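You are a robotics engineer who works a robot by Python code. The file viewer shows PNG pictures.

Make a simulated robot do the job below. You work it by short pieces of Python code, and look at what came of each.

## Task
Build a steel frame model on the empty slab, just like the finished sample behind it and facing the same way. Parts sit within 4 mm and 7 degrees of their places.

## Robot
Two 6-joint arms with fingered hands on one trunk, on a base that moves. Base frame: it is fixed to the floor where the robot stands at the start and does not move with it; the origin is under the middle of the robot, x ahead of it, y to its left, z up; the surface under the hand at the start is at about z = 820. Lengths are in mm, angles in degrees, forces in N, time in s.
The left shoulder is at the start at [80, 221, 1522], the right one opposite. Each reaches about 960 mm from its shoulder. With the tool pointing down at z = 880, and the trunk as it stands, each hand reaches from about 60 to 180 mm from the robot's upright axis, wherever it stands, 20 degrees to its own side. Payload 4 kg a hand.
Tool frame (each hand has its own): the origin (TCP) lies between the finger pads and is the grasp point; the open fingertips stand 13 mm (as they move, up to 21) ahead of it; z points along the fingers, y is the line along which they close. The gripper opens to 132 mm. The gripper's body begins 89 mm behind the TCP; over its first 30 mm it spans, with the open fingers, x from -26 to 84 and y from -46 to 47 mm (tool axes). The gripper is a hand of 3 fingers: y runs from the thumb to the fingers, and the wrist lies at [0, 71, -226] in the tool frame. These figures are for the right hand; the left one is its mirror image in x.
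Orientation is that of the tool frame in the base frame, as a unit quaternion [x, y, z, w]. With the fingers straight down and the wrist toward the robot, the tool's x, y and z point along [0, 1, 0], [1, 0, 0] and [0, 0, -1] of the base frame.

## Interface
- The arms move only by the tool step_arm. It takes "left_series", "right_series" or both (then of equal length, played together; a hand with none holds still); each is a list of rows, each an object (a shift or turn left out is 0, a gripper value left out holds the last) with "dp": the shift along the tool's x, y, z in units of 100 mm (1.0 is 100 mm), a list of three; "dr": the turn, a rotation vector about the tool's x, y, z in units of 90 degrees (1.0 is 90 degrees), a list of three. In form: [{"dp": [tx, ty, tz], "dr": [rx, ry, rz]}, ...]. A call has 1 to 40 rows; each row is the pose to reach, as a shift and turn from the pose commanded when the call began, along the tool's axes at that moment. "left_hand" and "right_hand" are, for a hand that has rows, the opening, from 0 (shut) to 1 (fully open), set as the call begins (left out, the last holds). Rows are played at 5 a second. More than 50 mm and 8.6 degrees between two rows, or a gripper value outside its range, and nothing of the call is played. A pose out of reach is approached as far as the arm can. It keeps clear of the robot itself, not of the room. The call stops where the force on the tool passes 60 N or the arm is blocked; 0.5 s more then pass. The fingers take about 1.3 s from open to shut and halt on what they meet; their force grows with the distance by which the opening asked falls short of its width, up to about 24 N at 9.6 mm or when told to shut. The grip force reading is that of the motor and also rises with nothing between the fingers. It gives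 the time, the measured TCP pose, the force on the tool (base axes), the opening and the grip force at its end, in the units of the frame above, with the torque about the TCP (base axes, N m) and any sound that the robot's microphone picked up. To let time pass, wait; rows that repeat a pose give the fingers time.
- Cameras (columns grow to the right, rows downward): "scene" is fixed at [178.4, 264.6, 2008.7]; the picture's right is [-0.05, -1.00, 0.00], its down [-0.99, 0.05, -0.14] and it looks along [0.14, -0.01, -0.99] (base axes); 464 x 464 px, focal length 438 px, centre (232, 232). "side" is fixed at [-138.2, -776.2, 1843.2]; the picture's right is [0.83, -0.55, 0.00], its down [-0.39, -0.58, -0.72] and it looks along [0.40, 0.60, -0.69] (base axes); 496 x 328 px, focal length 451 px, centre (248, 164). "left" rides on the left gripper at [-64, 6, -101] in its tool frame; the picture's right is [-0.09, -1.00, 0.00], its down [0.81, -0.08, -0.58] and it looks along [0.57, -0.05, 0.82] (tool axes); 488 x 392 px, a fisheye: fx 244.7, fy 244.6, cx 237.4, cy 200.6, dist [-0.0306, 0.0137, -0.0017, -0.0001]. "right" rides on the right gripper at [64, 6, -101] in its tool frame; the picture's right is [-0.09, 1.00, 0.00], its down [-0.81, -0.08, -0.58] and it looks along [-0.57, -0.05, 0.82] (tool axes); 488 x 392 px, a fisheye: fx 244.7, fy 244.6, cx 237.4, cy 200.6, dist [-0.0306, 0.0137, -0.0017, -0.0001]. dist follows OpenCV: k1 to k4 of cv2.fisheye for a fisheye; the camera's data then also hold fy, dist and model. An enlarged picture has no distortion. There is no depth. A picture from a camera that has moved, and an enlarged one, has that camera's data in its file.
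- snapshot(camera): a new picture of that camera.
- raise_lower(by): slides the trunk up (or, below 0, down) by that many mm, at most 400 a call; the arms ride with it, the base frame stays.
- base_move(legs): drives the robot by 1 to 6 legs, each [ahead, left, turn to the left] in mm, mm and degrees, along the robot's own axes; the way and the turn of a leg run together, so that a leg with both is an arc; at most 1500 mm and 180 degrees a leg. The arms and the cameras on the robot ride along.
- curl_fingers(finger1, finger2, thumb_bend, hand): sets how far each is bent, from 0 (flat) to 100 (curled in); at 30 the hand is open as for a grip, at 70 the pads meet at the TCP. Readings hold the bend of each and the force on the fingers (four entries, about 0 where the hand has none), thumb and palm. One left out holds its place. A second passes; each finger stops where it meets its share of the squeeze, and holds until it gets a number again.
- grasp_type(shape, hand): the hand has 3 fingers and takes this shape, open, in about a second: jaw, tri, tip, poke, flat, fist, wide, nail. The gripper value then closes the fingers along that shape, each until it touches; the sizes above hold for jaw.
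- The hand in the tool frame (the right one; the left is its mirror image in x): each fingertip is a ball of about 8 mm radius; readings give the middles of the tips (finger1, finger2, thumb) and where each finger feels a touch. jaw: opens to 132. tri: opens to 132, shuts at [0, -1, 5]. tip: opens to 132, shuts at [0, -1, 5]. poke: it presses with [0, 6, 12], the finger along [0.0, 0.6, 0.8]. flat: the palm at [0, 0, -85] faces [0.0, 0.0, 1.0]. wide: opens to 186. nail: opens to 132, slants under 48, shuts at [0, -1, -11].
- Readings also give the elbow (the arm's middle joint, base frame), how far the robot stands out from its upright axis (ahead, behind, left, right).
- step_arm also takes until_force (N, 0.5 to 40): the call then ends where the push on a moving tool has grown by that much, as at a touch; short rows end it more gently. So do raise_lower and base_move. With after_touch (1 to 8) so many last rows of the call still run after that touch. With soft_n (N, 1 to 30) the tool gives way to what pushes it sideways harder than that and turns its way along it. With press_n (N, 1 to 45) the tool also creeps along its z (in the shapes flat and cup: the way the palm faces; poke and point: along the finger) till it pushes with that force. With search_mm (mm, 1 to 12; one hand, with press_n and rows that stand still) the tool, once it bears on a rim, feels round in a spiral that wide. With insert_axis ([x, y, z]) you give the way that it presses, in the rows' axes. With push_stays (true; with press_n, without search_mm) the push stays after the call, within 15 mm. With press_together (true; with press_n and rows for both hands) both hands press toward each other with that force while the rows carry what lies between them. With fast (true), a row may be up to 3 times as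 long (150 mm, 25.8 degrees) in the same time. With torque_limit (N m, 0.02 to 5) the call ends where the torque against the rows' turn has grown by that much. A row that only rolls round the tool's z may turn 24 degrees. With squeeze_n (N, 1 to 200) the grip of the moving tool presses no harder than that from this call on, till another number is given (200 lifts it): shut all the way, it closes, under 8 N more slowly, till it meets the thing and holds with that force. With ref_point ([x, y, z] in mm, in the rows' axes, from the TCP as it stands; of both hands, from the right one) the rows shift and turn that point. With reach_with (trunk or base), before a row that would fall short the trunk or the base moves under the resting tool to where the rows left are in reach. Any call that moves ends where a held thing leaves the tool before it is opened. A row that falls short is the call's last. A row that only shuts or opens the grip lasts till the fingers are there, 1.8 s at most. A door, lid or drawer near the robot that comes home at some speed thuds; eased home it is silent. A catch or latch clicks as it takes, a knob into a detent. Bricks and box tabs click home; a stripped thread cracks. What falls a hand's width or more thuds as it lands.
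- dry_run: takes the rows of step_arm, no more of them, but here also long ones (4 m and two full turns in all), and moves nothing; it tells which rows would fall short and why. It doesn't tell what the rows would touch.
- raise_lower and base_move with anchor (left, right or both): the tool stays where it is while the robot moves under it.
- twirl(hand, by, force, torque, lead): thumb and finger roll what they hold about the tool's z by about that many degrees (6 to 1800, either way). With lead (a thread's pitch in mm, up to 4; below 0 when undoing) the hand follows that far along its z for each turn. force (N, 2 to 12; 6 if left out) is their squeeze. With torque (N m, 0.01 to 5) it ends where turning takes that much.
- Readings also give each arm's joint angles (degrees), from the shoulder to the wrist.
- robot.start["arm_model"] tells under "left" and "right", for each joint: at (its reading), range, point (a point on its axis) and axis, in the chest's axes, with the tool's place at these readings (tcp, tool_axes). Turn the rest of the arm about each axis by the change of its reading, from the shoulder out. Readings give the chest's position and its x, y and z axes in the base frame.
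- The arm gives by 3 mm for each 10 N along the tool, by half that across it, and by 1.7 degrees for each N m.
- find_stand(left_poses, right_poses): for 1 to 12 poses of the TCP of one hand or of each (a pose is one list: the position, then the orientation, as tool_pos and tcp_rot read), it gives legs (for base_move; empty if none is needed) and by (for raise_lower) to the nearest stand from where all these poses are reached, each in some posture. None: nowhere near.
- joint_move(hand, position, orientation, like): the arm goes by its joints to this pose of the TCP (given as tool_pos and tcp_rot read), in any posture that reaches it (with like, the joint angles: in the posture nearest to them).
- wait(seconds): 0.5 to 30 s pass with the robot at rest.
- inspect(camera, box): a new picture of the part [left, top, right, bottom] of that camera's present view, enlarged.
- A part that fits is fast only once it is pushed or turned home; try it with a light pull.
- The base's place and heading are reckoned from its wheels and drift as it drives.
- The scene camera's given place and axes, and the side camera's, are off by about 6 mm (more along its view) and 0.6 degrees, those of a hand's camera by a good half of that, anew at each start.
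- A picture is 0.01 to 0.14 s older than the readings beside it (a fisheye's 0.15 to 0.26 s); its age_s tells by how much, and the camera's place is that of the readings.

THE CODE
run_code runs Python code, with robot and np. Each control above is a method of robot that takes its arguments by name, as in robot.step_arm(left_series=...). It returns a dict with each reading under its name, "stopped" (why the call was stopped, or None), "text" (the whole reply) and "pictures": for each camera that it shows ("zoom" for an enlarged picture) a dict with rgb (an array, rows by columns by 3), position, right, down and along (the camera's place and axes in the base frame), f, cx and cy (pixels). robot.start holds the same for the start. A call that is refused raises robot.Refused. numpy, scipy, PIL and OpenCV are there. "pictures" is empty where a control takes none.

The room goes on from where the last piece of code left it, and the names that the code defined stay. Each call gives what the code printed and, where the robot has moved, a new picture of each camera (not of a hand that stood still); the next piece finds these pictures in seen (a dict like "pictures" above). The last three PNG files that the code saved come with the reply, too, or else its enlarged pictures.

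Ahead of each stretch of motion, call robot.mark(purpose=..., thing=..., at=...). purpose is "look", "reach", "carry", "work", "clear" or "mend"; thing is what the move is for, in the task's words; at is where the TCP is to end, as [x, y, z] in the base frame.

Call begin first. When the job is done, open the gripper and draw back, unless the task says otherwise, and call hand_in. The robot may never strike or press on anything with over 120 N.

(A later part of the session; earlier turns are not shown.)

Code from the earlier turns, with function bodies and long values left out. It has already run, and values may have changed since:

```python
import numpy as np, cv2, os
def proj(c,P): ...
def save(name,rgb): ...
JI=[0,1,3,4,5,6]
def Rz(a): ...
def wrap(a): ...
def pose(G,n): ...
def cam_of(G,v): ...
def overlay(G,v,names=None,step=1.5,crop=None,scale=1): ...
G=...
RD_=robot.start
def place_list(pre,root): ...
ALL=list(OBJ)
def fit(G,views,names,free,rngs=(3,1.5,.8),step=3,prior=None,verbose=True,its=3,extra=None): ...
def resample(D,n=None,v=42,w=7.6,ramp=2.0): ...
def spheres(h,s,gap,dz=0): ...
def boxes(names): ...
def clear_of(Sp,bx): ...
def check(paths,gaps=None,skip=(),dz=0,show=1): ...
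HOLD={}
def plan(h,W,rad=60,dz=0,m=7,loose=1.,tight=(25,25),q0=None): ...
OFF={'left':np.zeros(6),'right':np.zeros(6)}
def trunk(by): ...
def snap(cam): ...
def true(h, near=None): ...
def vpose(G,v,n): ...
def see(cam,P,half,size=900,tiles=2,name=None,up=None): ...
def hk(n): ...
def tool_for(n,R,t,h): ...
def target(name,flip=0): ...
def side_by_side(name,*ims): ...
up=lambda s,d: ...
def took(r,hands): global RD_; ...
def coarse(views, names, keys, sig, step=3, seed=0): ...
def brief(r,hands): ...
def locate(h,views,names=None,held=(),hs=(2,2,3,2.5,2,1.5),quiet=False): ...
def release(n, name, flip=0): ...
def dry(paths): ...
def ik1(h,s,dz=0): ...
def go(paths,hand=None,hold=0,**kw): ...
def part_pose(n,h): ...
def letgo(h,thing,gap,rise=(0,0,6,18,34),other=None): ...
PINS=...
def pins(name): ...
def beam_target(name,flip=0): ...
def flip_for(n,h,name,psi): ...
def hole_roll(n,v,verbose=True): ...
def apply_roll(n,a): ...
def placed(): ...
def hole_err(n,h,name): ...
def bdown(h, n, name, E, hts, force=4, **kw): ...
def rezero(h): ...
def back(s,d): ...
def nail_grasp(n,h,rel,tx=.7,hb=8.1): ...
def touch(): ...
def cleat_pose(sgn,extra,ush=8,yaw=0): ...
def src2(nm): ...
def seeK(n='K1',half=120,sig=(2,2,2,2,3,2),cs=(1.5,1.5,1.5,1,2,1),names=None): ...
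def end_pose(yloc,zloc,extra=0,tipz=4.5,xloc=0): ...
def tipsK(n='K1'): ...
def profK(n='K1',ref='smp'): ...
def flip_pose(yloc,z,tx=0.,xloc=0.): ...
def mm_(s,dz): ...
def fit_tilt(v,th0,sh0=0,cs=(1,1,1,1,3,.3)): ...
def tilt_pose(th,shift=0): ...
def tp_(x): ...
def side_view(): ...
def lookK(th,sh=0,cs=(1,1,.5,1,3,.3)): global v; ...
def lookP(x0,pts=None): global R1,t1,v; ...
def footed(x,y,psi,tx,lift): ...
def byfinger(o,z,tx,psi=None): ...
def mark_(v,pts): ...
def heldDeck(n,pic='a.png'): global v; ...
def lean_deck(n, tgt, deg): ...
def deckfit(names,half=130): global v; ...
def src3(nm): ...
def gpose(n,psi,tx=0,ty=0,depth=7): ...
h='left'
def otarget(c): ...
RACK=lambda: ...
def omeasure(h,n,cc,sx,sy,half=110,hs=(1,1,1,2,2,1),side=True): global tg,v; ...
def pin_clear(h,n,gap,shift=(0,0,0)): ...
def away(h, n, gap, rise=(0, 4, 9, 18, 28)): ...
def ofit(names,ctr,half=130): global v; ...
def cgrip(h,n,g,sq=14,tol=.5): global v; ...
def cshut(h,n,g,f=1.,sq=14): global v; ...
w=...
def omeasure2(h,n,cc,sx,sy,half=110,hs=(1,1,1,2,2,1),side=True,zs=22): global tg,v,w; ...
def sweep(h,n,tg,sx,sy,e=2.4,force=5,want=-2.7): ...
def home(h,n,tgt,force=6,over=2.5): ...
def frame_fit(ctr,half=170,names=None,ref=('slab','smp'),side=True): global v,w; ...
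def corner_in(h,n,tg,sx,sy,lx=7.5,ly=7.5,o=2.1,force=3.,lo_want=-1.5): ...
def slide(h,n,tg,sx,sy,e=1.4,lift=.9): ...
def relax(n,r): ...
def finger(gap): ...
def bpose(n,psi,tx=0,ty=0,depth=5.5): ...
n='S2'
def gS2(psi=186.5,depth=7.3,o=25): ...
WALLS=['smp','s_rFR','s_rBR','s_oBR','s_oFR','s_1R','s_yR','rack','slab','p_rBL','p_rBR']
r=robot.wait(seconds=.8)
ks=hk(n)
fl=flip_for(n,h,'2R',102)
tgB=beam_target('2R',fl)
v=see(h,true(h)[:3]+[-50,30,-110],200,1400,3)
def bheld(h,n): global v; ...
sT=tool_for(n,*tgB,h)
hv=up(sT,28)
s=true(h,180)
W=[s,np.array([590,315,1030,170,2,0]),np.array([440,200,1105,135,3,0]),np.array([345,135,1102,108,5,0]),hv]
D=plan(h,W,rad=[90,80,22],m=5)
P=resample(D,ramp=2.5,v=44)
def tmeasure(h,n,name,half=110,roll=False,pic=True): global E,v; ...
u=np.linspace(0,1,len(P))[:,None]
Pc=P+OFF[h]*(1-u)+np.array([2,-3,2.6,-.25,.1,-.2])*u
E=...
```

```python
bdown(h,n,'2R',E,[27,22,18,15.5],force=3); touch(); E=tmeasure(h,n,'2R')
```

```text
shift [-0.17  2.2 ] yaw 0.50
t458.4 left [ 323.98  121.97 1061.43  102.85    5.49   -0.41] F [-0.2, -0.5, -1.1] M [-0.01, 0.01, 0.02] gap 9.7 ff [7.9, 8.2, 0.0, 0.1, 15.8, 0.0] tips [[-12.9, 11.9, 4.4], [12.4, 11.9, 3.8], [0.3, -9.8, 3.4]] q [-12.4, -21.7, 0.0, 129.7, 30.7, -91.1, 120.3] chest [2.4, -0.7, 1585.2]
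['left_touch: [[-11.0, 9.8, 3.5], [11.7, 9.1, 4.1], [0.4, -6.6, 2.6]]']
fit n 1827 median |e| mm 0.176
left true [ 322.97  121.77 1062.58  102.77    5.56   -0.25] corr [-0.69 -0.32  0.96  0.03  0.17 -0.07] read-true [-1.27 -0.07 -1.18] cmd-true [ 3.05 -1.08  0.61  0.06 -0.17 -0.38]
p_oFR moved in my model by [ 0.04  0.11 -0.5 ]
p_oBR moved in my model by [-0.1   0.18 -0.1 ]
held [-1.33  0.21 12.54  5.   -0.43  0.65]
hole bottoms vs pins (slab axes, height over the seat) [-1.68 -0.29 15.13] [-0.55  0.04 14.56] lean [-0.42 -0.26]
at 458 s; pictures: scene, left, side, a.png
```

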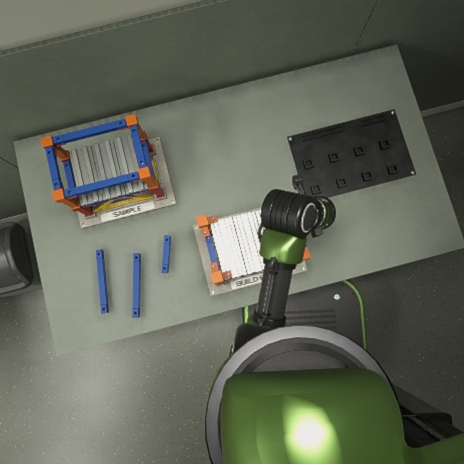

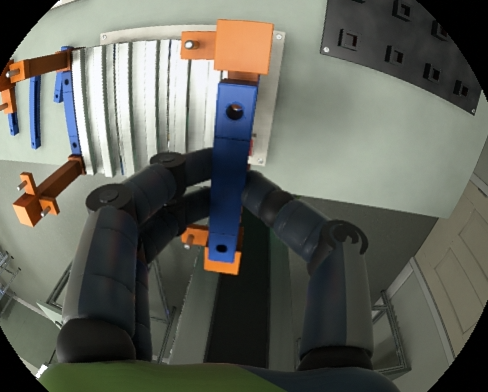

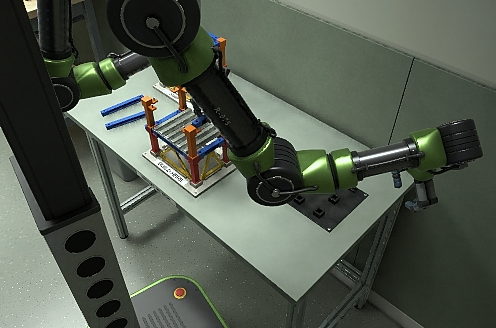

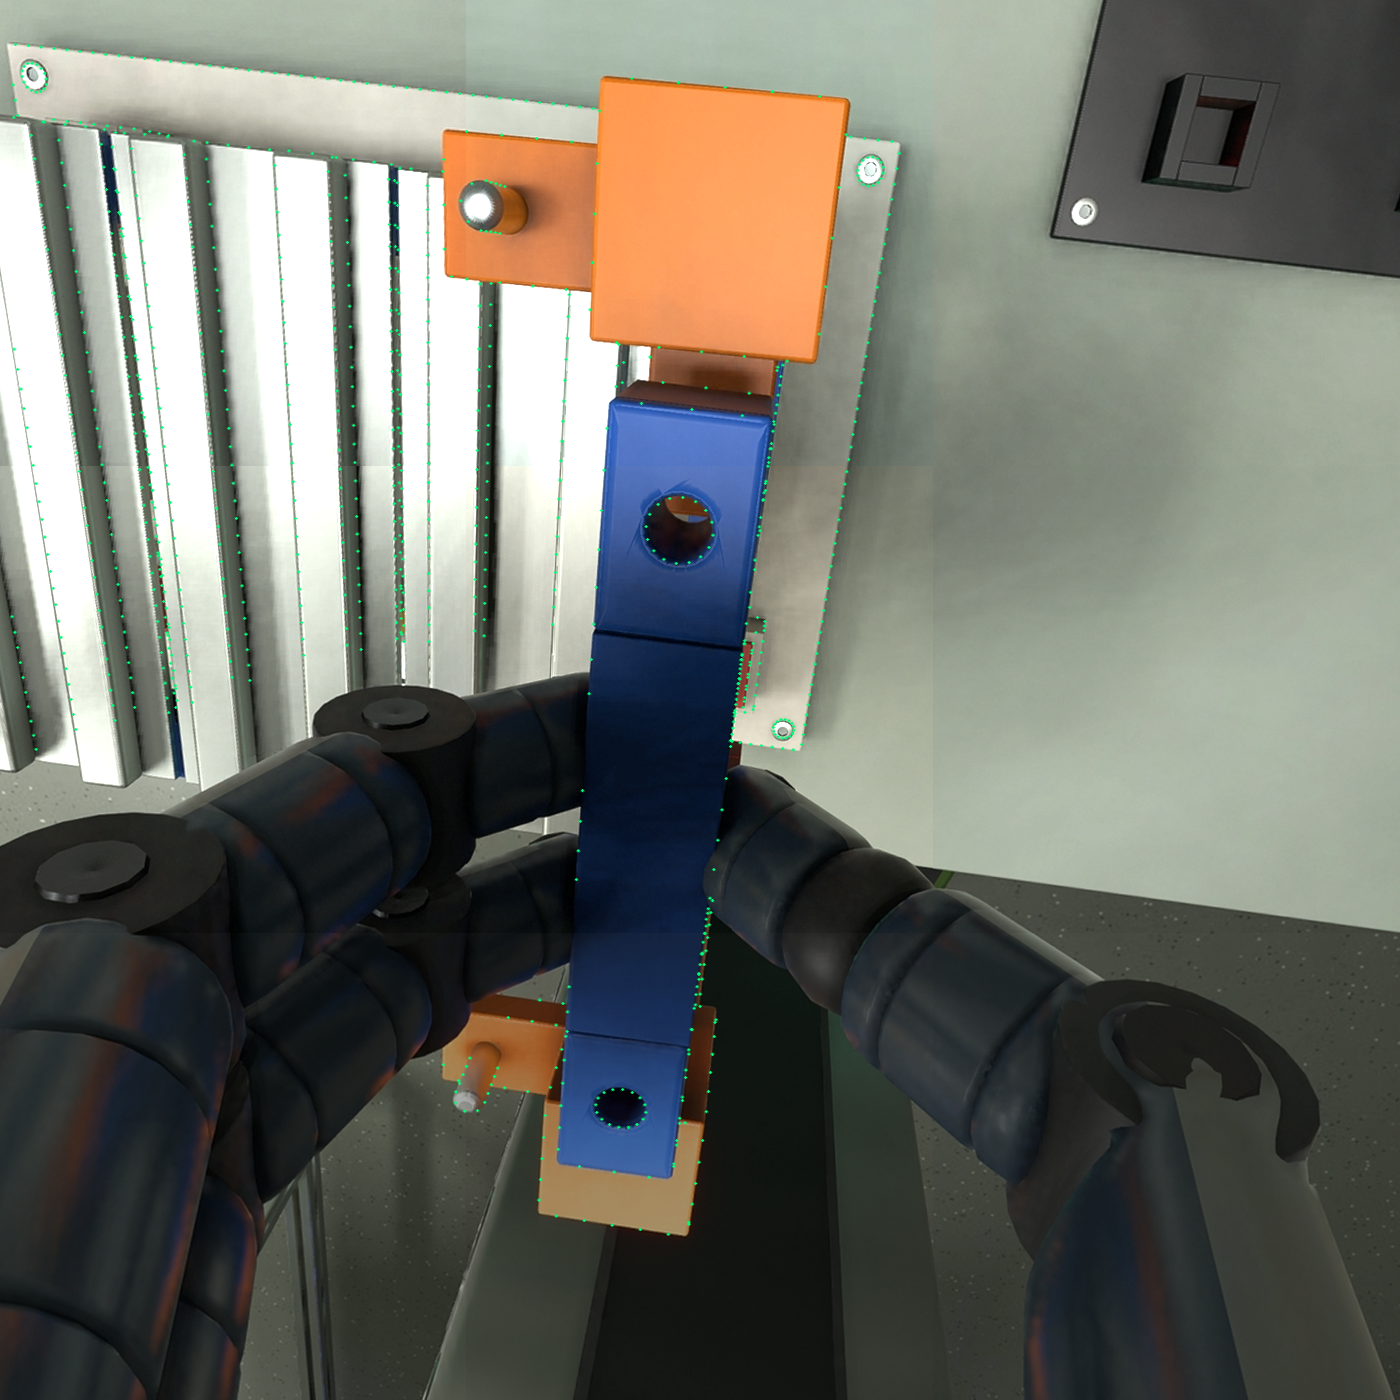

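```python
bdown(h,n,'2R',E,[14,10,5,0,-1.5],force=4); touch(); E=tmeasure(h,n,'2R')
```

```text
shift [1.06 0.36] yaw 0.24
t460.1 left [ 324.68  123.07 1049.01  103.37    5.58   -0.25] F [0.4, 0.2, -1.0] M [-0.03, 0.01, 0.0] gap 9.6 ff [8.1, 8.5, 0.1, 0.1, 16.1, 0.0] tips [[-12.9, 11.9, 4.4], [12.4, 11.9, 3.8], [0.3, -9.8, 3.4]] q [-12.3, -21.8, 0.0, 127.7, 30.7, -89.1, 119.6] chest [2.6, -0.7, 1585.2]
  >> stopped in row 5 (left hand): the force on the tool changed by as much as was asked; the commanded pose now lies on the row's line, as far along as the tool got []
['left_touch: [[-11.1, 8.5, 2.5], [11.8, 8.5, 4.3], [0.7, -6.5, 1.9]]']
fit n 1691 median |e| mm 0.166
left true [ 324.87  122.03 1049.2   103.29    5.53   -0.21] corr [ 0.27 -1.02  0.13 -0.06  0.03 -0.08] read-true [0.23 0.97 0.2 ] cmd-true [ 2.22 -0.98  0.56 -0.22 -0.14 -0.42]
p_oFR moved in my model by [-0.05  0.02  0.23]
p_oBR moved in my model by [ 0.01 -0.04  0.11]
held [-1.42  0.21 12.36  5.01 -0.7   0.43]
hole bottoms vs pins (slab axes, height over the seat) [0.29 0.12 2.08] [ 1.48 -0.76  1.19] lean [-0.66 -0.23]
at 460 s; pictures: scene, left, side, a.png
```

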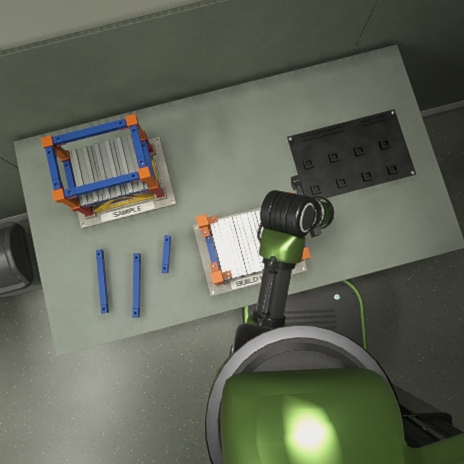

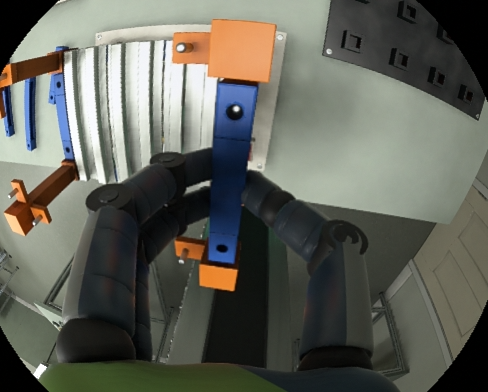

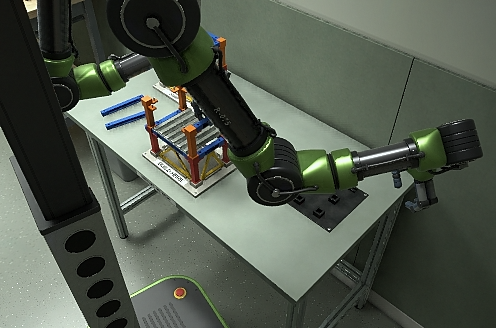

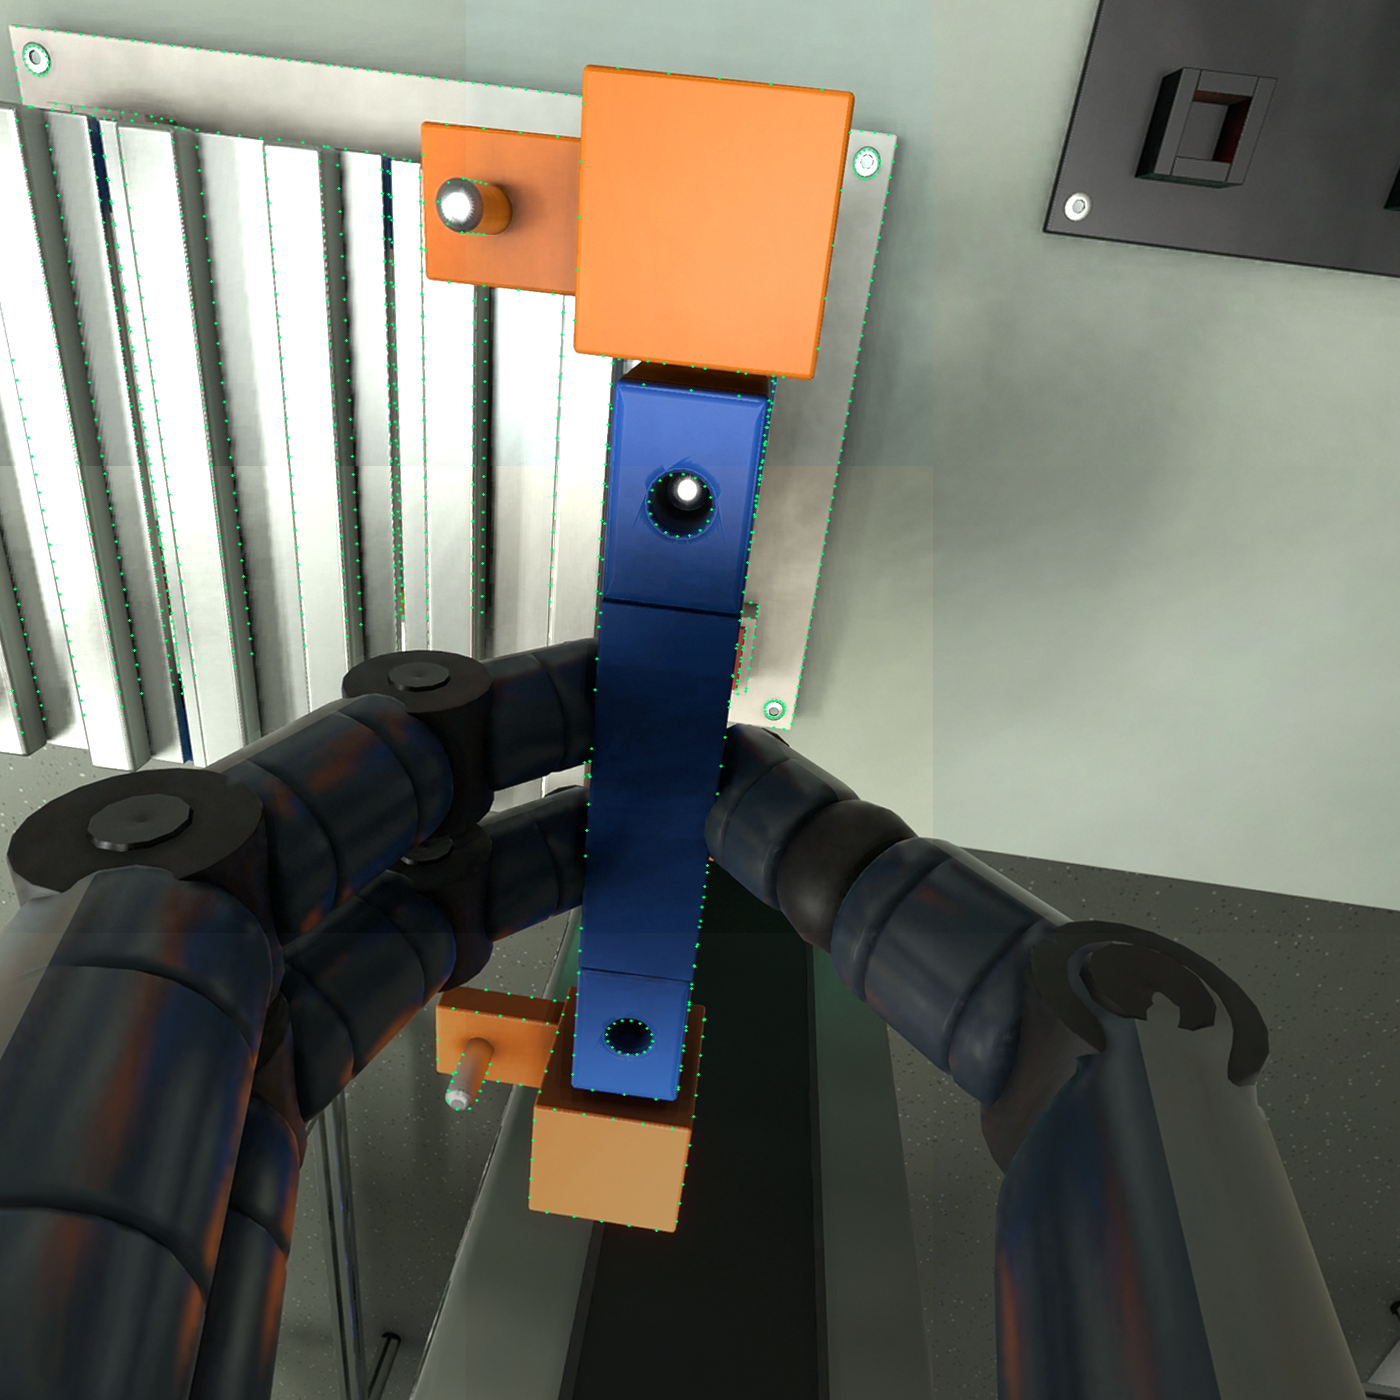

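```python
release(n,'2R',fl); letgo(h,'top right beam',30,rise=(0,0,0,6,18,36)); touch()
def bfit(names,ctr,half=130,ref=None,side=True):
    global v,w
    v=see(h,ctr,half,1400,3); locate(h,[v],names=ref or ['slab']+[p for p in placed() if p[2] in 'ro1k']); vs=[v]
    if side: w=see('side',np.array([G['slab.x'],G['slab.y'],990]),150,1200,2); vs.append(w)
    for n_ in names:
        k,x,y,a,z=place_list('','slab')[n_[2:]]; ks=[n_+'.'+q for q in('x','y','a','z','ry')]
        coarse([v],[n_],ks[:3],(1,1,.7),step=2); fit(G,vs,[n_],ks,rngs=(1.2,.7,.5),step=1.5,prior={q:(G[q],1.5) for q in ks},verbose=False)
        print(n_,'off',np.round(Rz(G['slab.a']).T@(pose(G,n_)[1]-target(n_[2:])[1]),2),'yaw %.2f pitch %.2f'%(wrap(2*(G[n_+'.a']-a))/2,G[n_+'.ry']))
    save('a.png',overlay(G,v,['slab']+placed(),step=4))
    if side: save('b.png',overlay(G,w,['slab']+placed(),step=5))
bfit(['p_2R'],target('2R')[1]+[0,20,-15])
```

```text
t462.8 left [ 321.64  123.13 1084.53  103.38    5.62   -0.24] F [-0.9, 0.0, -0.2] M [0.0, 0.01, -0.03] gap 29.6 ff [0.0, 0.1, 0.0, 0.1, 0.0, 0.1] tips [[-13.1, 23.4, 4.9], [11.8, 22.3, 5.3], [-0.8, -23.6, 4.1]] q [-12.4, -20.8, 0.0, 133.0, 30.7, -94.4, 122.9] chest [2.4, -0.7, 1585.2]
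[]
fit n 2712 median |e| mm 0.175
left true [ 323.42  121.86 1083.65  103.3     5.49   -0.3 ] corr [ 1.65 -1.17 -0.81 -0.11 -0.08 -0.08] read-true [-0.32  0.64  0.55] cmd-true [ 3.67 -0.81  2.11 -0.23 -0.1  -0.33]
p_2R off [ 0.6  -0.36  1.57] yaw 0.50 pitch -0.67
at 463 s; pictures: scene, left, side, a.png, b.png
```

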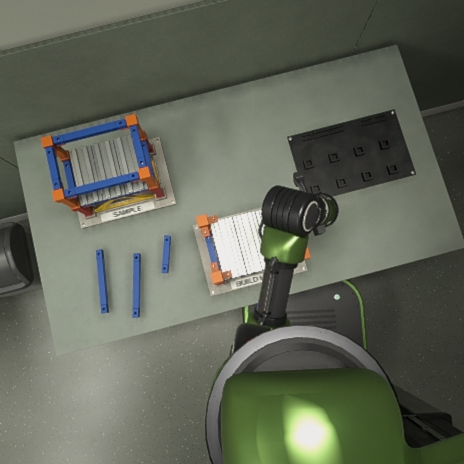

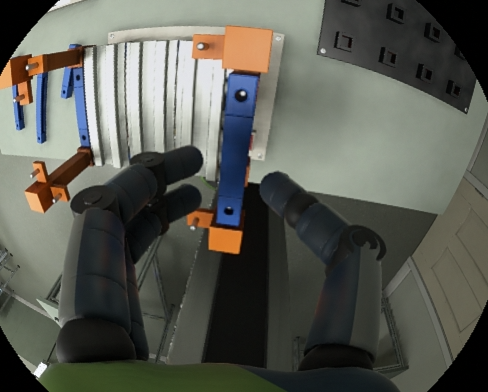

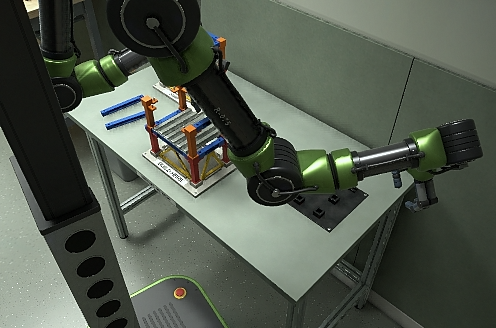

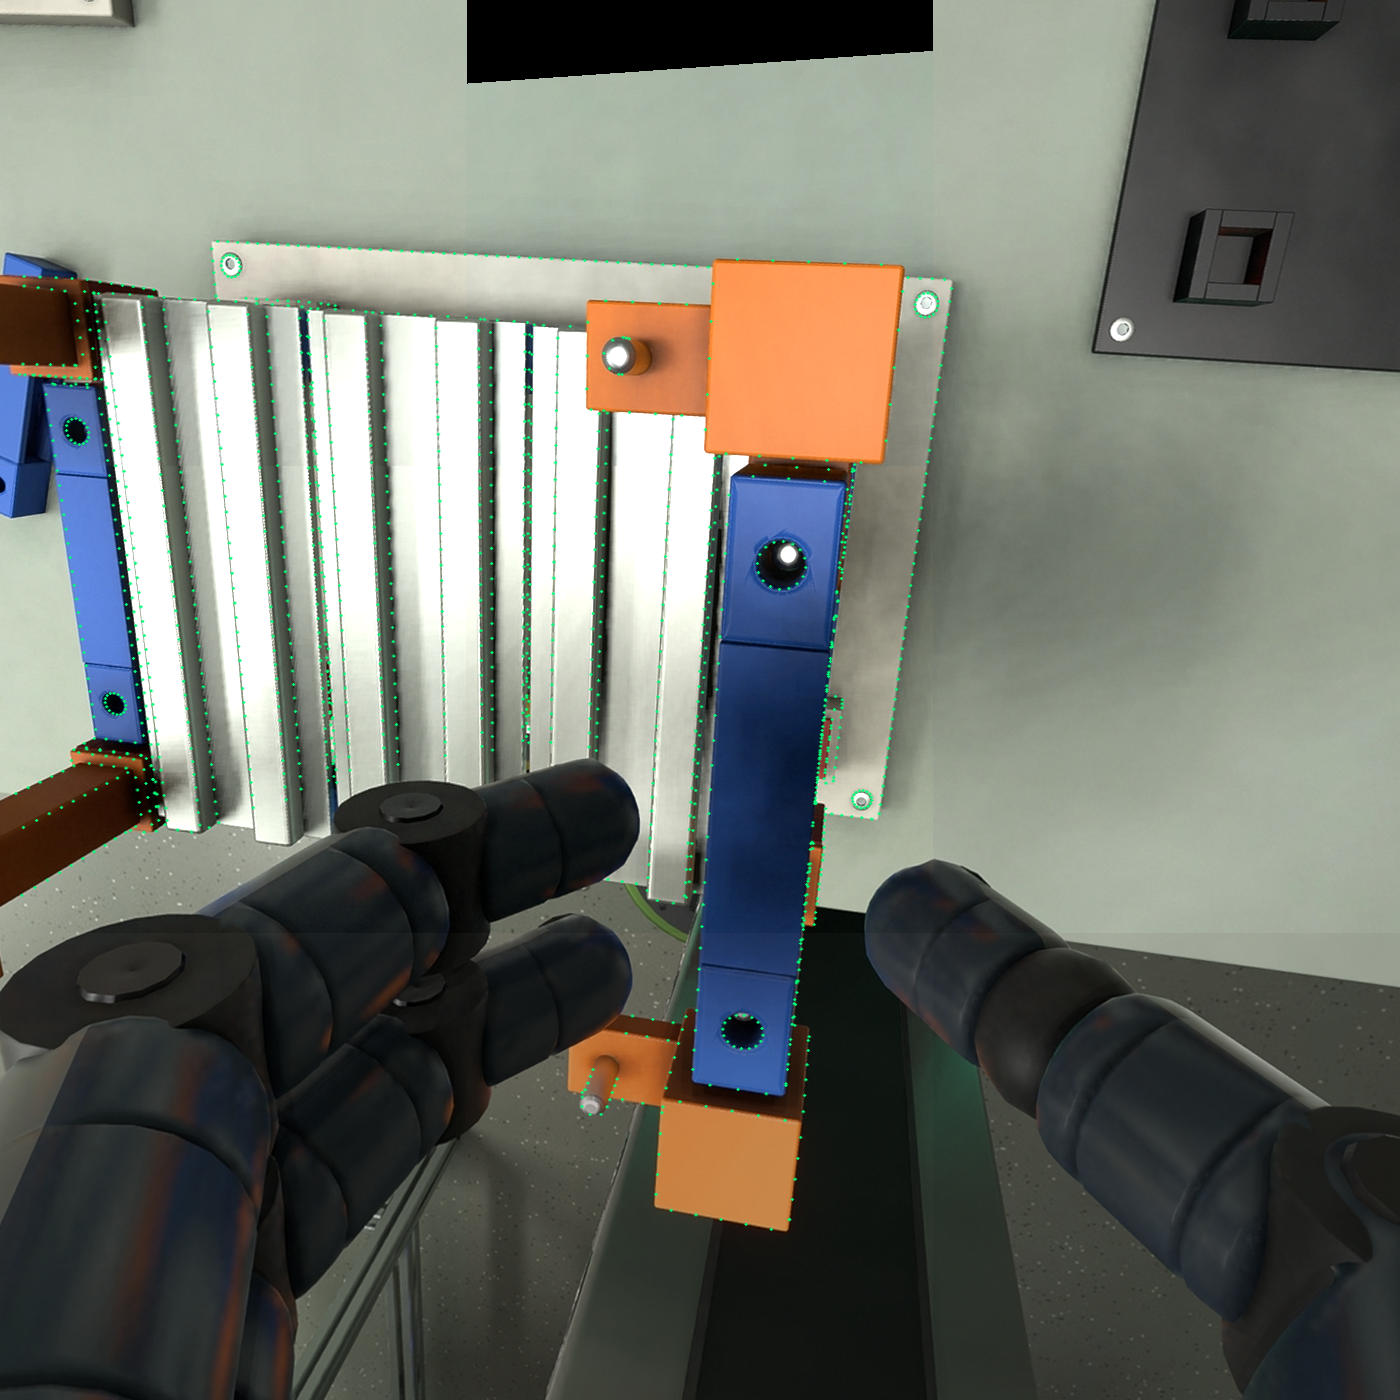

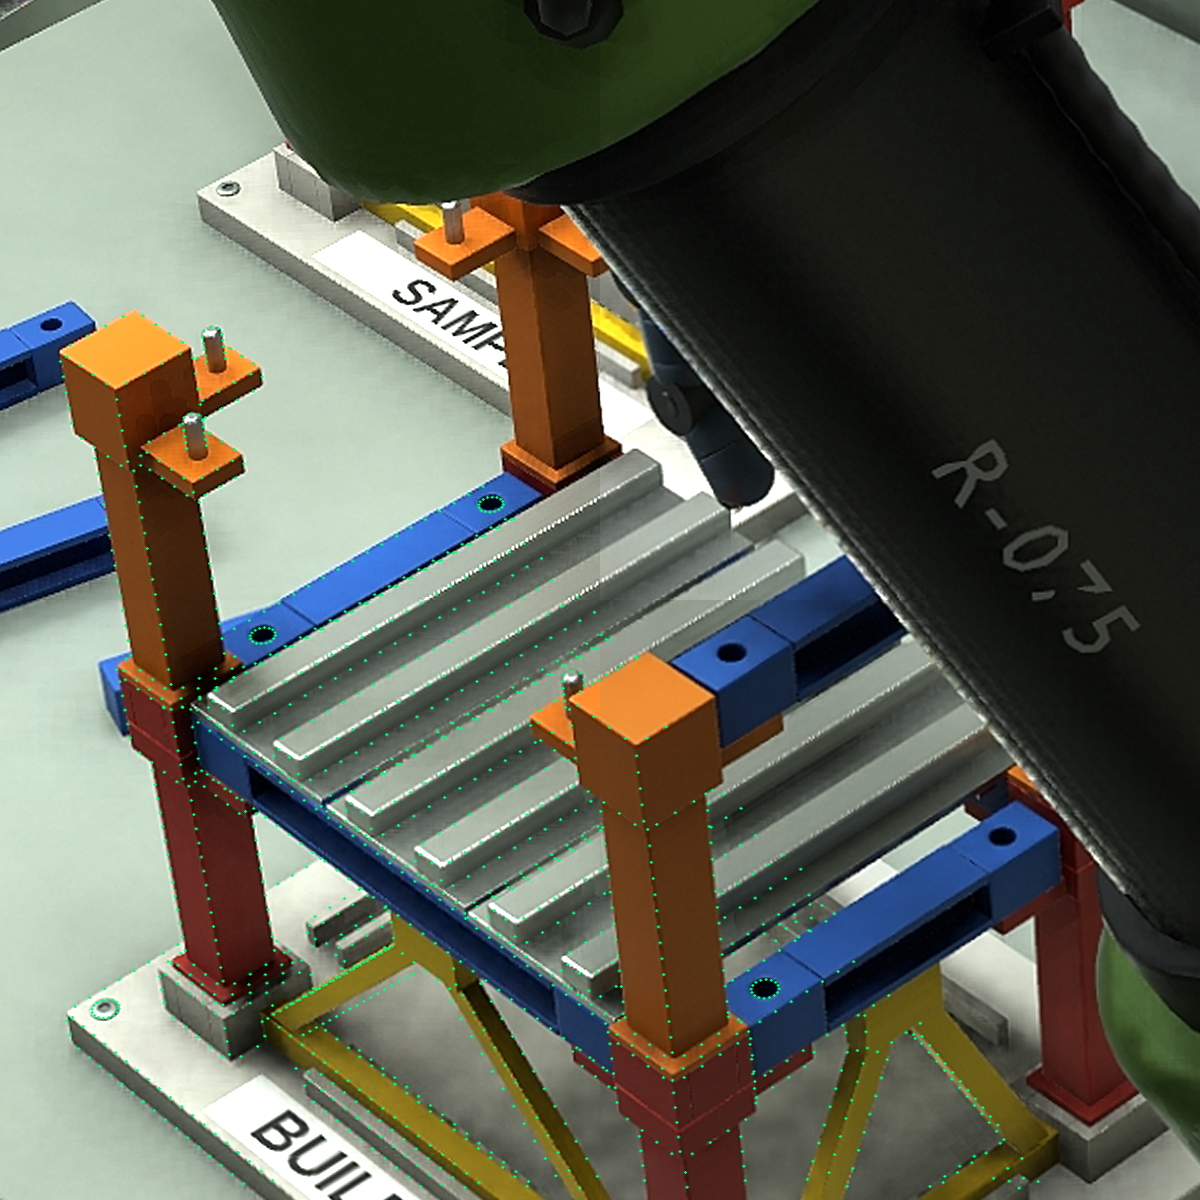

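```python
ctr=pins('2R')[0]+[0,0,-4]; w=see('side',ctr,30,900,1); w['caps']=[]
G['p_2R.z']=0.15; G['p_2R.ry']=0.; im0=overlay(G,w,['p_2R','p_oFR'],step=2)
ks=['p_2R.z']; fit(G,[w],['p_2R'],ks,rngs=(1.8,1,.6),step=1,verbose=False); print('z from the side',G['p_2R.z'])
w2=see(h,ctr+[0,0,5],30,900,1)
side_by_side('a.png',im0,w['rgb']); save('b.png',overlay(G,w2,['p_2R','p_oFR'],step=1.5))
```

```text
z from the side 0.8237488258787192
at 463 s; pictures: a.png, b.png
```

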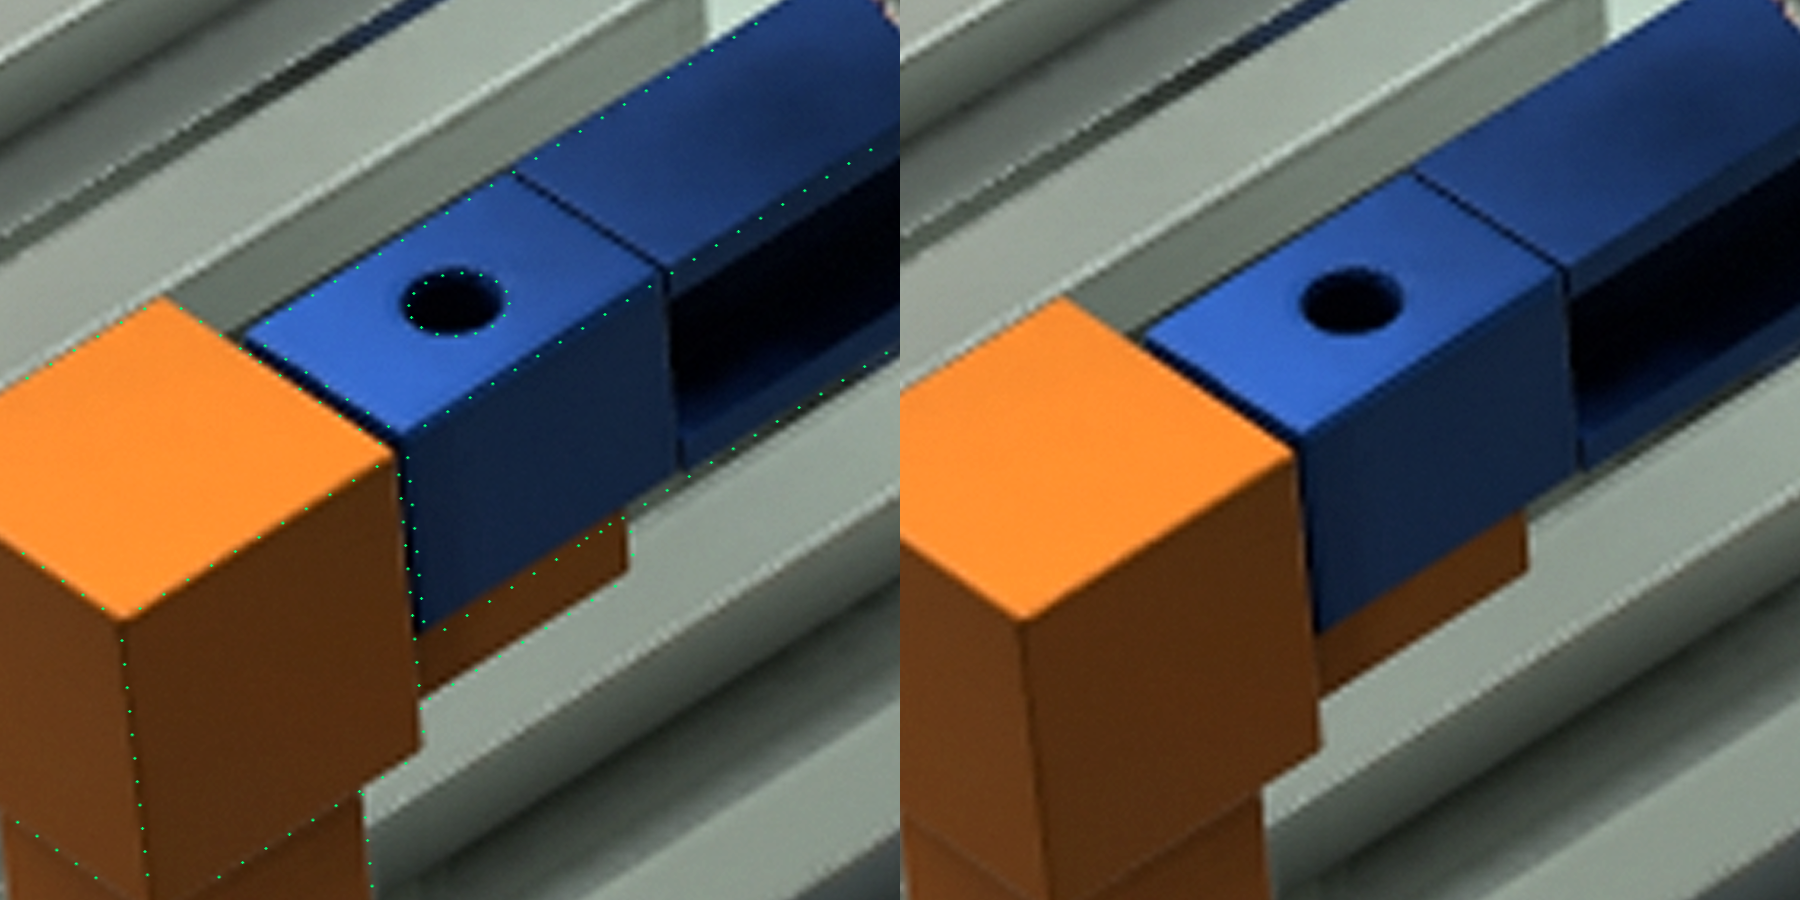

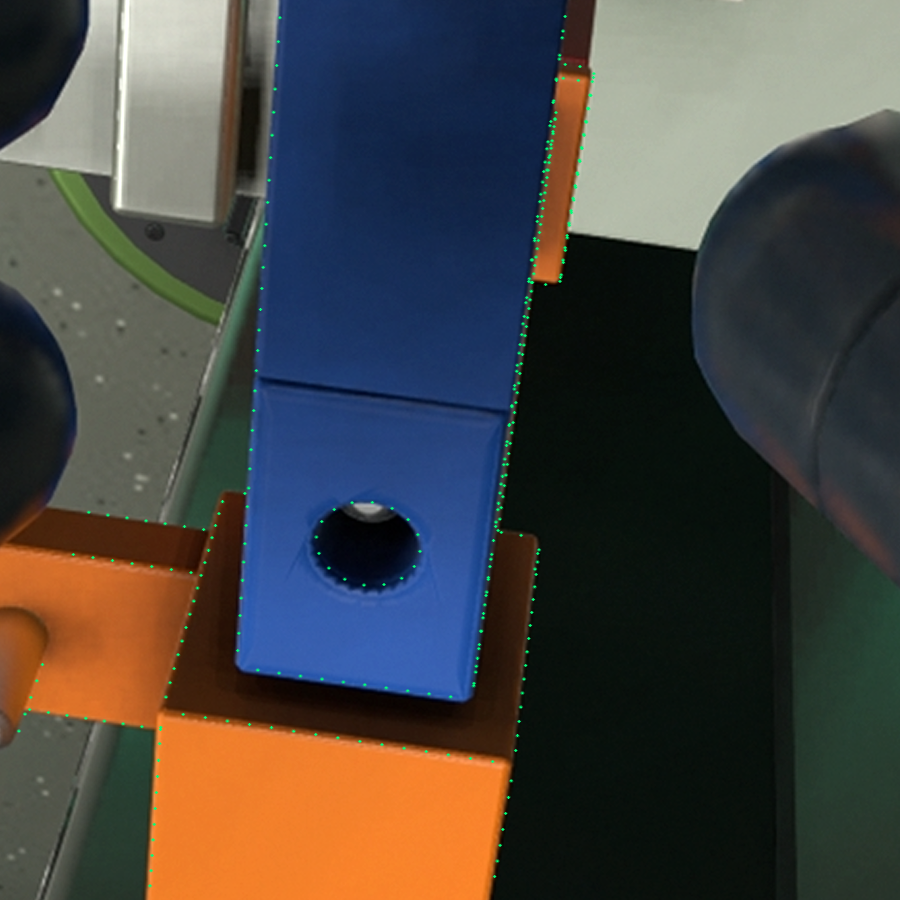

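```python
G['p_2R.z']=.3
BX=boxes([x for x in ALL if x not in('S1','L1','L2')])
def clr(s,gap=30,dz=0):
    S=spheres(h,s,gap,dz); S=S[S[:,2]-S[:,3]>835]; d=clear_of(S,BX); return '%3.0f %s'%d
for n_ in('S1','L2','L1'):
    for ps in(G[n_+'.a']+270,G[n_+'.a']+90):
        for tx in(0,5,10):
            for dz in(0,-60):
                g=bpose(n_,ps,tx); q,m=ik1(h,g,dz)
                if m>-5: print(n_,round(ps),'tx',tx,'dz',dz,np.round(q[JI]),'m',[round(ik1(h,up(g,u),dz)[1],1) for u in(0,30,120,200,260)],'clear',[clr(up(g,u),30,dz) for u in(0,30,100)])
for nm in('2L','2F','2B'):
    for ps in((102.2,282.2) if nm=='2L' else (12.2,192.2)):
        s_=np.array([*target(nm)[1][:2],1048,ps,5.2,0]); q,m=ik1(h,s_)
        if q is not None: print(nm,ps,np.round(q[JI]),[round(ik1(h,up(s_,u))[1],1) for u in(0,28,40)])
```

```text
S1 264 tx 0 dz 0 [  37.  -13.   84.  -39.  -48. -112.] m [np.float64(14.9), np.float64(13.1), np.float64(10.0), np.float64(10.2), np.float64(12.5)] clear ['-15 p_oFL', '  7 p_oBL', ' 56 p_oBL']
S1 264 tx 0 dz -60 [  37.  -16.   97.  -34.  -56. -120.] m [np.float64(11.6), np.float64(10.6), np.float64(9.9), np.float64(12.5), np.float64(9.5)] clear ['-27 p_oFL', ' -6 p_oFL', ' 46 p_oFL']
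S1 264 tx 5 dz 0 [  40.  -11.   83.  -32.  -50. -120.] m [np.float64(16.6), np.float64(14.8), np.float64(12.1), np.float64(12.6), np.float64(15.1)] clear [' -2 p_oFL', ' 17 p_oFL', ' 61 p_oBL']
S1 264 tx 5 dz -60 [  40.  -14.   97.  -28.  -59. -126.] m [np.float64(13.5), np.float64(12.6), np.float64(12.2), np.float64(15.1), np.float64(11.0)] clear ['-17 p_oFL', '  2 p_oFL', ' 49 p_oFL']
S1 264 tx 10 dz 0 [  43.   -9.   82.  -25.  -52. -127.] m [np.float64(18.6), np.float64(16.9), np.float64(14.3), np.float64(15.1), np.float64(17.7)] clear ['  9 p_oFL', ' 27 p_oFL', ' 65 p_oBL']
S1 264 tx 10 dz -60 [  43.  -12.   95.  -22.  -61. -132.] m [np.float64(15.7), np.float64(14.8), np.float64(14.6), np.float64(17.7), np.float64(10.8)] clear [' -9 p_oFL', '  8 p_oFL', ' 49 p_oFL']
S1 84 tx 0 dz 0 [  53.    4.   66.   20. -105.   30.] m [np.float64(9.9), np.float64(4.5), np.float64(-10.1), np.float64(-22.1), np.float64(-30.5)] clear [' 18 table', ' 34 table', ' 54 p_1L']
S1 84 tx 0 dz -60 [  53.    0.   81.   22. -116.   34.] m [np.float64(-0.6), np.float64(-5.5), np.float64(-19.1), np.float64(-30.5), np.float64(-38.2)] clear [' 18 table', ' 26 p_oFL', ' 47 p_oFL']
S1 84 tx 5 dz 0 [  52.    1.   71.   18. -102.   32.] m [np.float64(13.3), np.float64(8.0), np.float64(-6.6), np.float64(-18.8), np.float64(-27.8)] clear [' 15 table', ' 33 table', ' 49 p_1L']
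S1 84 tx 5 dz -60 [  52.   -3.   85.   20. -112.   35.] m [np.float64(3.0), np.float64(-1.9), np.float64(-15.8), np.float64(-27.8), np.float64(-36.3)] clear [' 12 p_oFL', ' 22 p_oFL', ' 49 p_oFL']
S1 84 tx 10 dz 0 [ 50.  -2.  75.  17. -98.  33.] m [np.float64(17.1), np.float64(11.9), np.float64(-2.7), np.float64(-15.2), np.float64(-24.7)] clear [' 15 table', ' 30 table', ' 46 p_1L']
S1 84 tx 10 dz -60 [  50.   -5.   89.   17. -108.   36.] m [np.float64(6.9), np.float64(2.1), np.float64(-12.1), np.float64(-24.7), np.float64(-34.0)] clear ['  8 p_oFL', ' 19 p_oFL', ' 46 p_1L']
L2 268 tx 0 dz 0 [  61.  -11.   82.  -29.  -38. -135.] m [np.float64(16.8), np.float64(15.0), np.float64(12.0), np.float64(12.3), np.float64(14.6)] clear [' 18 table', ' 34 table', ' 81 p_oFL']
L2 268 tx 0 dz -60 [  61.  -14.   96.  -24.  -47. -141.] m [np.float64(13.6), np.float64(12.6), np.float64(11.9), np.float64(14.6), np.float64(11.4)] clear [' 17 p_oFL', ' 28 p_oFL', ' 63 p_oFL']
L2 268 tx 5 dz 0 [  63.   -9.   81.  -22.  -42. -142.] m [np.float64(19.1), np.float64(17.4), np.float64(14.7), np.float64(15.3), np.float64(14.9)] clear [' 15 table', ' 33 table', ' 88 p_oFL']
L2 268 tx 5 dz -60 [  63.  -12.   94.  -19.  -52. -147.] m [np.float64(16.1), np.float64(15.2), np.float64(14.8), np.float64(14.9), np.float64(12.1)] clear [' 15 table', ' 33 table', ' 65 p_oFL']
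L2 268 tx 10 dz 0 [  64.   -6.   79.  -16.  -46. -147.] m [np.float64(21.7), np.float64(20.0), np.float64(17.5), np.float64(15.4), np.float64(13.2)] clear [' 15 table', ' 30 table', ' 93 p_oFL']
L2 268 tx 10 dz -60 [  64.   -9.   93.  -14.  -56. -151.] m [np.float64(18.7), np.float64(17.9), np.float64(16.1), np.float64(13.2), np.float64(10.9)] clear [' 15 table', ' 30 table', ' 67 p_oFL']
L2 88 tx 0 dz 0 [  70.   10.   59.   12. -107.   18.] m [np.float64(8.1), np.float64(2.0), np.float64(-13.8), np.float64(-26.5), np.float64(-35.6)] clear [' 18 table', ' 34 table', '104 table']
L2 88 tx 0 dz -60 [  70.    6.   75.   13. -119.   21.] m [np.float64(-3.5), np.float64(-8.8), np.float64(-23.4), np.float64(-35.6), np.float64(-44.2)] clear [' 18 table', ' 34 table', ' 70 p_oFL']
L2 88 tx 5 dz 0 [  69.    6.   65.   11. -104.   19.] m [np.float64(10.9), np.float64(5.2), np.float64(-10.3), np.float64(-23.1), np.float64(-32.6)] clear [' 15 table', ' 33 table', '103 table']
L2 88 tx 5 dz -60 [  69.    2.   80.   12. -115.   21.] m [np.float64(-0.2), np.float64(-5.3), np.float64(-19.9), np.float64(-32.6), np.float64(-41.7)] clear [' 15 table', ' 33 table', ' 69 p_oFL']
L2 88 tx 10 dz 0 [  68.    2.   70.   10. -101.   20.] m [np.float64(14.5), np.float64(8.9), np.float64(-6.3), np.float64(-19.3), np.float64(-29.1)] clear [' 15 table', ' 30 table', '100 table']
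L2 88 tx 10 dz -60 [  68.   -1.   84.   11. -111.   22.] m [np.float64(3.7), np.float64(-1.4), np.float64(-16.1), np.float64(-29.1), np.float64(-38.8)] clear [' 15 table', ' 30 table', ' 68 p_oFL']
L1 275 tx 0 dz 0 [  65.    3.   67.  -31.  -39. -131.] m [np.float64(31.2), np.float64(29.1), np.float64(26.1), np.float64(22.9), np.float64(19.4)] clear [' 18 table', ' 34 table', ' 95 p_oFL']
L1 275 tx 0 dz -60 [  65.   -0.   82.  -26.  -49. -139.] m [np.float64(27.7), np.float64(26.7), np.float64(24.1), np.float64(19.4), np.float64(16.0)] clear [' 18 table', ' 34 table', ' 61 p_oFL']
L1 275 tx 5 dz 0 [  66.    6.   65.  -24.  -42. -137.] m [np.float64(33.8), np.float64(31.3), np.float64(24.7), np.float64(20.5), np.float64(17.6)] clear [' 15 table', ' 33 table', '101 p_oFL']
L1 275 tx 5 dz -60 [  66.    2.   80.  -20.  -52. -143.] m [np.float64(28.7), np.float64(26.6), np.float64(21.5), np.float64(17.6), np.float64(14.9)] clear [' 15 table', ' 33 table', ' 65 p_oFL']
L1 275 tx 10 dz 0 [  68.    9.   62.  -19.  -45. -143.] m [np.float64(29.5), np.float64(27.0), np.float64(21.9), np.float64(18.6), np.float64(16.3)] clear [' 15 table', ' 30 table', '100 table']
L1 275 tx 10 dz -60 [  68.    5.   77.  -16.  -56. -147.] m [np.float64(25.0), np.float64(23.4), np.float64(19.3), np.float64(16.3), np.float64(14.0)] clear [' 15 table', ' 30 table', ' 68 p_oFL']
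L1 95 tx 0 dz 0 [ 73.  36.  15.  14. -89.  17.] m [np.float64(13.3), np.float64(11.2), np.float64(-8.1), np.float64(-21.1), np.float64(-29.9)] clear [' 18 table', ' 34 table', ' 91 s_oFL']
L1 95 tx 0 dz -60 [  73.   22.   52.   15. -111.   23.] m [np.float64(3.7), np.float64(-2.5), np.float64(-18.0), np.float64(-29.9), np.float64(-37.9)] clear [' 18 table', ' 34 table', ' 89 p_oFL']
L1 95 tx 5 dz 0 [ 72.  25.  37.  13. -95.  20.] m [np.float64(20.2), np.float64(11.9), np.float64(-5.6), np.float64(-18.5), np.float64(-27.5)] clear [' 15 table', ' 33 table', ' 92 s_oFL']
L1 95 tx 5 dz -60 [  72.   18.   59.   14. -110.   24.] m [np.float64(5.4), np.float64(-0.3), np.float64(-15.4), np.float64(-27.5), np.float64(-35.8)] clear [' 15 table', ' 33 table', ' 79 p_oFL']
L1 95 tx 10 dz 0 [ 71.  19.  47.  12. -94.  22.] m [np.float64(21.1), np.float64(14.1), np.float64(-2.7), np.float64(-15.6), np.float64(-24.7)] clear [' 15 table', ' 30 table', ' 93 s_oFL']
L1 95 tx 10 dz -60 [  71.   14.   65.   12. -107.   24.] m [np.float64(8.0), np.float64(2.5), np.float64(-12.4), np.float64(-24.7), np.float64(-33.4)] clear [' 15 table', ' 30 table', ' 73 p_oFL']
2L 102.2 [  38.  -21.  127.   36. -118.   78.] [np.float64(-2.6), np.float64(-6.7), np.float64(-8.5)]
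2L 282.2 [  13.  -25.  129.  -36. -102.  -99.] [np.float64(3.5), np.float64(4.4), np.float64(5.0)]
2F 12.2 [  -0.  -26.  130.   11. -138.   19.] [np.float64(-23.0), np.float64(-28.0), np.float64(-30.2)]
2F 192.2 [ -12.  -43.  139.  -15.  -64. -153.] [np.float64(8.4), np.float64(3.8), np.float64(1.9)]
2B 12.2 [   4.   -6.  114.    7. -143.   12.] [np.float64(-27.6), np.float64(-32.4), np.float64(-34.5)]
2B 192.2 [   1.  -21.  127.   -7.  -72. -169.] [np.float64(3.2), np.float64(2.6), np.float64(2.4)]
at 463 s; pictures: none, as the robot has not moved
```

```python
n='S1'; g=bpose(n,G[n+'.a']+90,2); hv=up(g,30); hv[4]+=2; s=true(h)
W=[s,np.array([325,270,1098,135,0,0]),np.array([310,440,1072,158,0,0]),np.array([296,462,950,135,0,-4]),hv]
for w_ in W: print(np.round(w_),ik1(h,w_))
D=plan(h,W,rad=[80,55,50],m=6); P=resample(D,ramp=2.5,v=44); check({h:P},{h:30},show=1)
u=np.linspace(0,1,len(P))[:,None]; Pc=P+OFF[h]*(1-u)+np.array([2.5,-1.5,2.5,-.25,0,-.2])*u; dry({h:Pc})
```

```text
[ 323.  122. 1084.  103.    5.   -0.] (array([-12.5 , -20.13,   0.  , 132.54,  30.75, -94.81, 123.2 ]), np.float64(14.456562889054908))
[ 325  270 1098  135    0    0] (array([ 26.99, -22.75,   0.  , 135.84,  38.02, -96.83, 118.31]), np.float64(5.248578690195949))
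[ 310  440 1072  158    0    0] (array([ 56.16, -11.33,   0.  , 122.43,  39.51, -98.87, 112.54]), np.float64(16.127075455014733))
[296 462 950 135   0  -4] (array([ 61.02,  -9.14,   0.  ,  99.84,  39.64, -97.86,  75.64]), np.float64(17.136684260455183))
[296. 449. 867.  84.   4.   0.] (array([  52.01,   -0.55,    0.  ,   77.66,   19.28, -107.75,   33.28]), np.float64(7.246012446647583))
 0 | l [ 324  129 1084  105    5    0] q[-11 -21 133  31 -95 123] m 14   19 p_2R | arms 302
 1 | l [ 324  150 1086  109    5    0] q[ -5 -22 134  32 -95 122] m 13   20 p_2R | arms 302
 2 | l [ 327  186 1090  116    4    1] q[  4 -22 135  34 -97 121] m 11   35 p_2R | arms 302
 3 | l [ 331  227 1094  124    3    1] q[ 15 -21 134  36 -99 120] m  7   61 p_oBL | arms 301
 4 | l [ 329  271 1094  131    2    2] q[  26  -20  133   38 -101  118] m  8   34 p_oBL | arms 299
 5 | l [ 327  315 1091  137    1    1] q[  35  -18  132   39 -102  114] m 10   26 p_oBL | arms 299
 6 | l [ 324  358 1085  141    0    0] q[  43  -16  129   40 -102  110] m 12   17 p_oBL | arms 299
 7 | l [ 319  400 1073  144    0   -2] q[  50  -14  125   41 -102  105] m 13   35 p_oBL | arms 299
 8 | l [ 311  434 1046  144    0   -3] q[  56  -12  119   41 -102   98] m 13   47 p_oBL | arms 300
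 9 | l [ 301  450 1007  141    0   -2] q[  59  -11  111   40 -101   90] m 14   56 p_oBL | arms 301
10 | l [293 455 965 135   1  -2] q[  60   -9  103   39 -101   80] m 14   62 p_oBL | arms 302
11 | l [292 457 939 128   1  -2] q[  60   -8   97   37 -102   71] m 13   59 p_oBL | arms 302
12 | l [294 458 923 120   1  -2] q[  59   -6   93   35 -103   64] m 12   54 p_rBL | arms 302
13 | l [296 457 911 113   2  -2] q[  58   -5   89   33 -105   57] m 10   51 p_rBL | arms 302
14 | l [296 455 899 105   2  -2] q[  56   -3   86   30 -106   51] m  9   48 p_rBL | arms 302
15 | l [296 453 888  98   3  -1] q[  55   -2   83   26 -107   44] m  8   39 S1 | arms 302
16 | l [296 451 876  90   4   0] q[  53   -1   80   22 -108   38] m  7   28 S1 | arms 302
17 | l [296 450 869  86   4   0] q[  52   -1   78   20 -108   35] m  7   22 S1 | arms 302
18 | l [296 449 867  84   4   0] q[  52   -1   78   19 -108   33] m  7   20 S1 | arms 302
{'left m': (7.1, 16), 'left': (17.4, 'p_oBL', 6), 'arms': (299, 4)}
['every row is in reach']
at 463 s; pictures: scene, side
```

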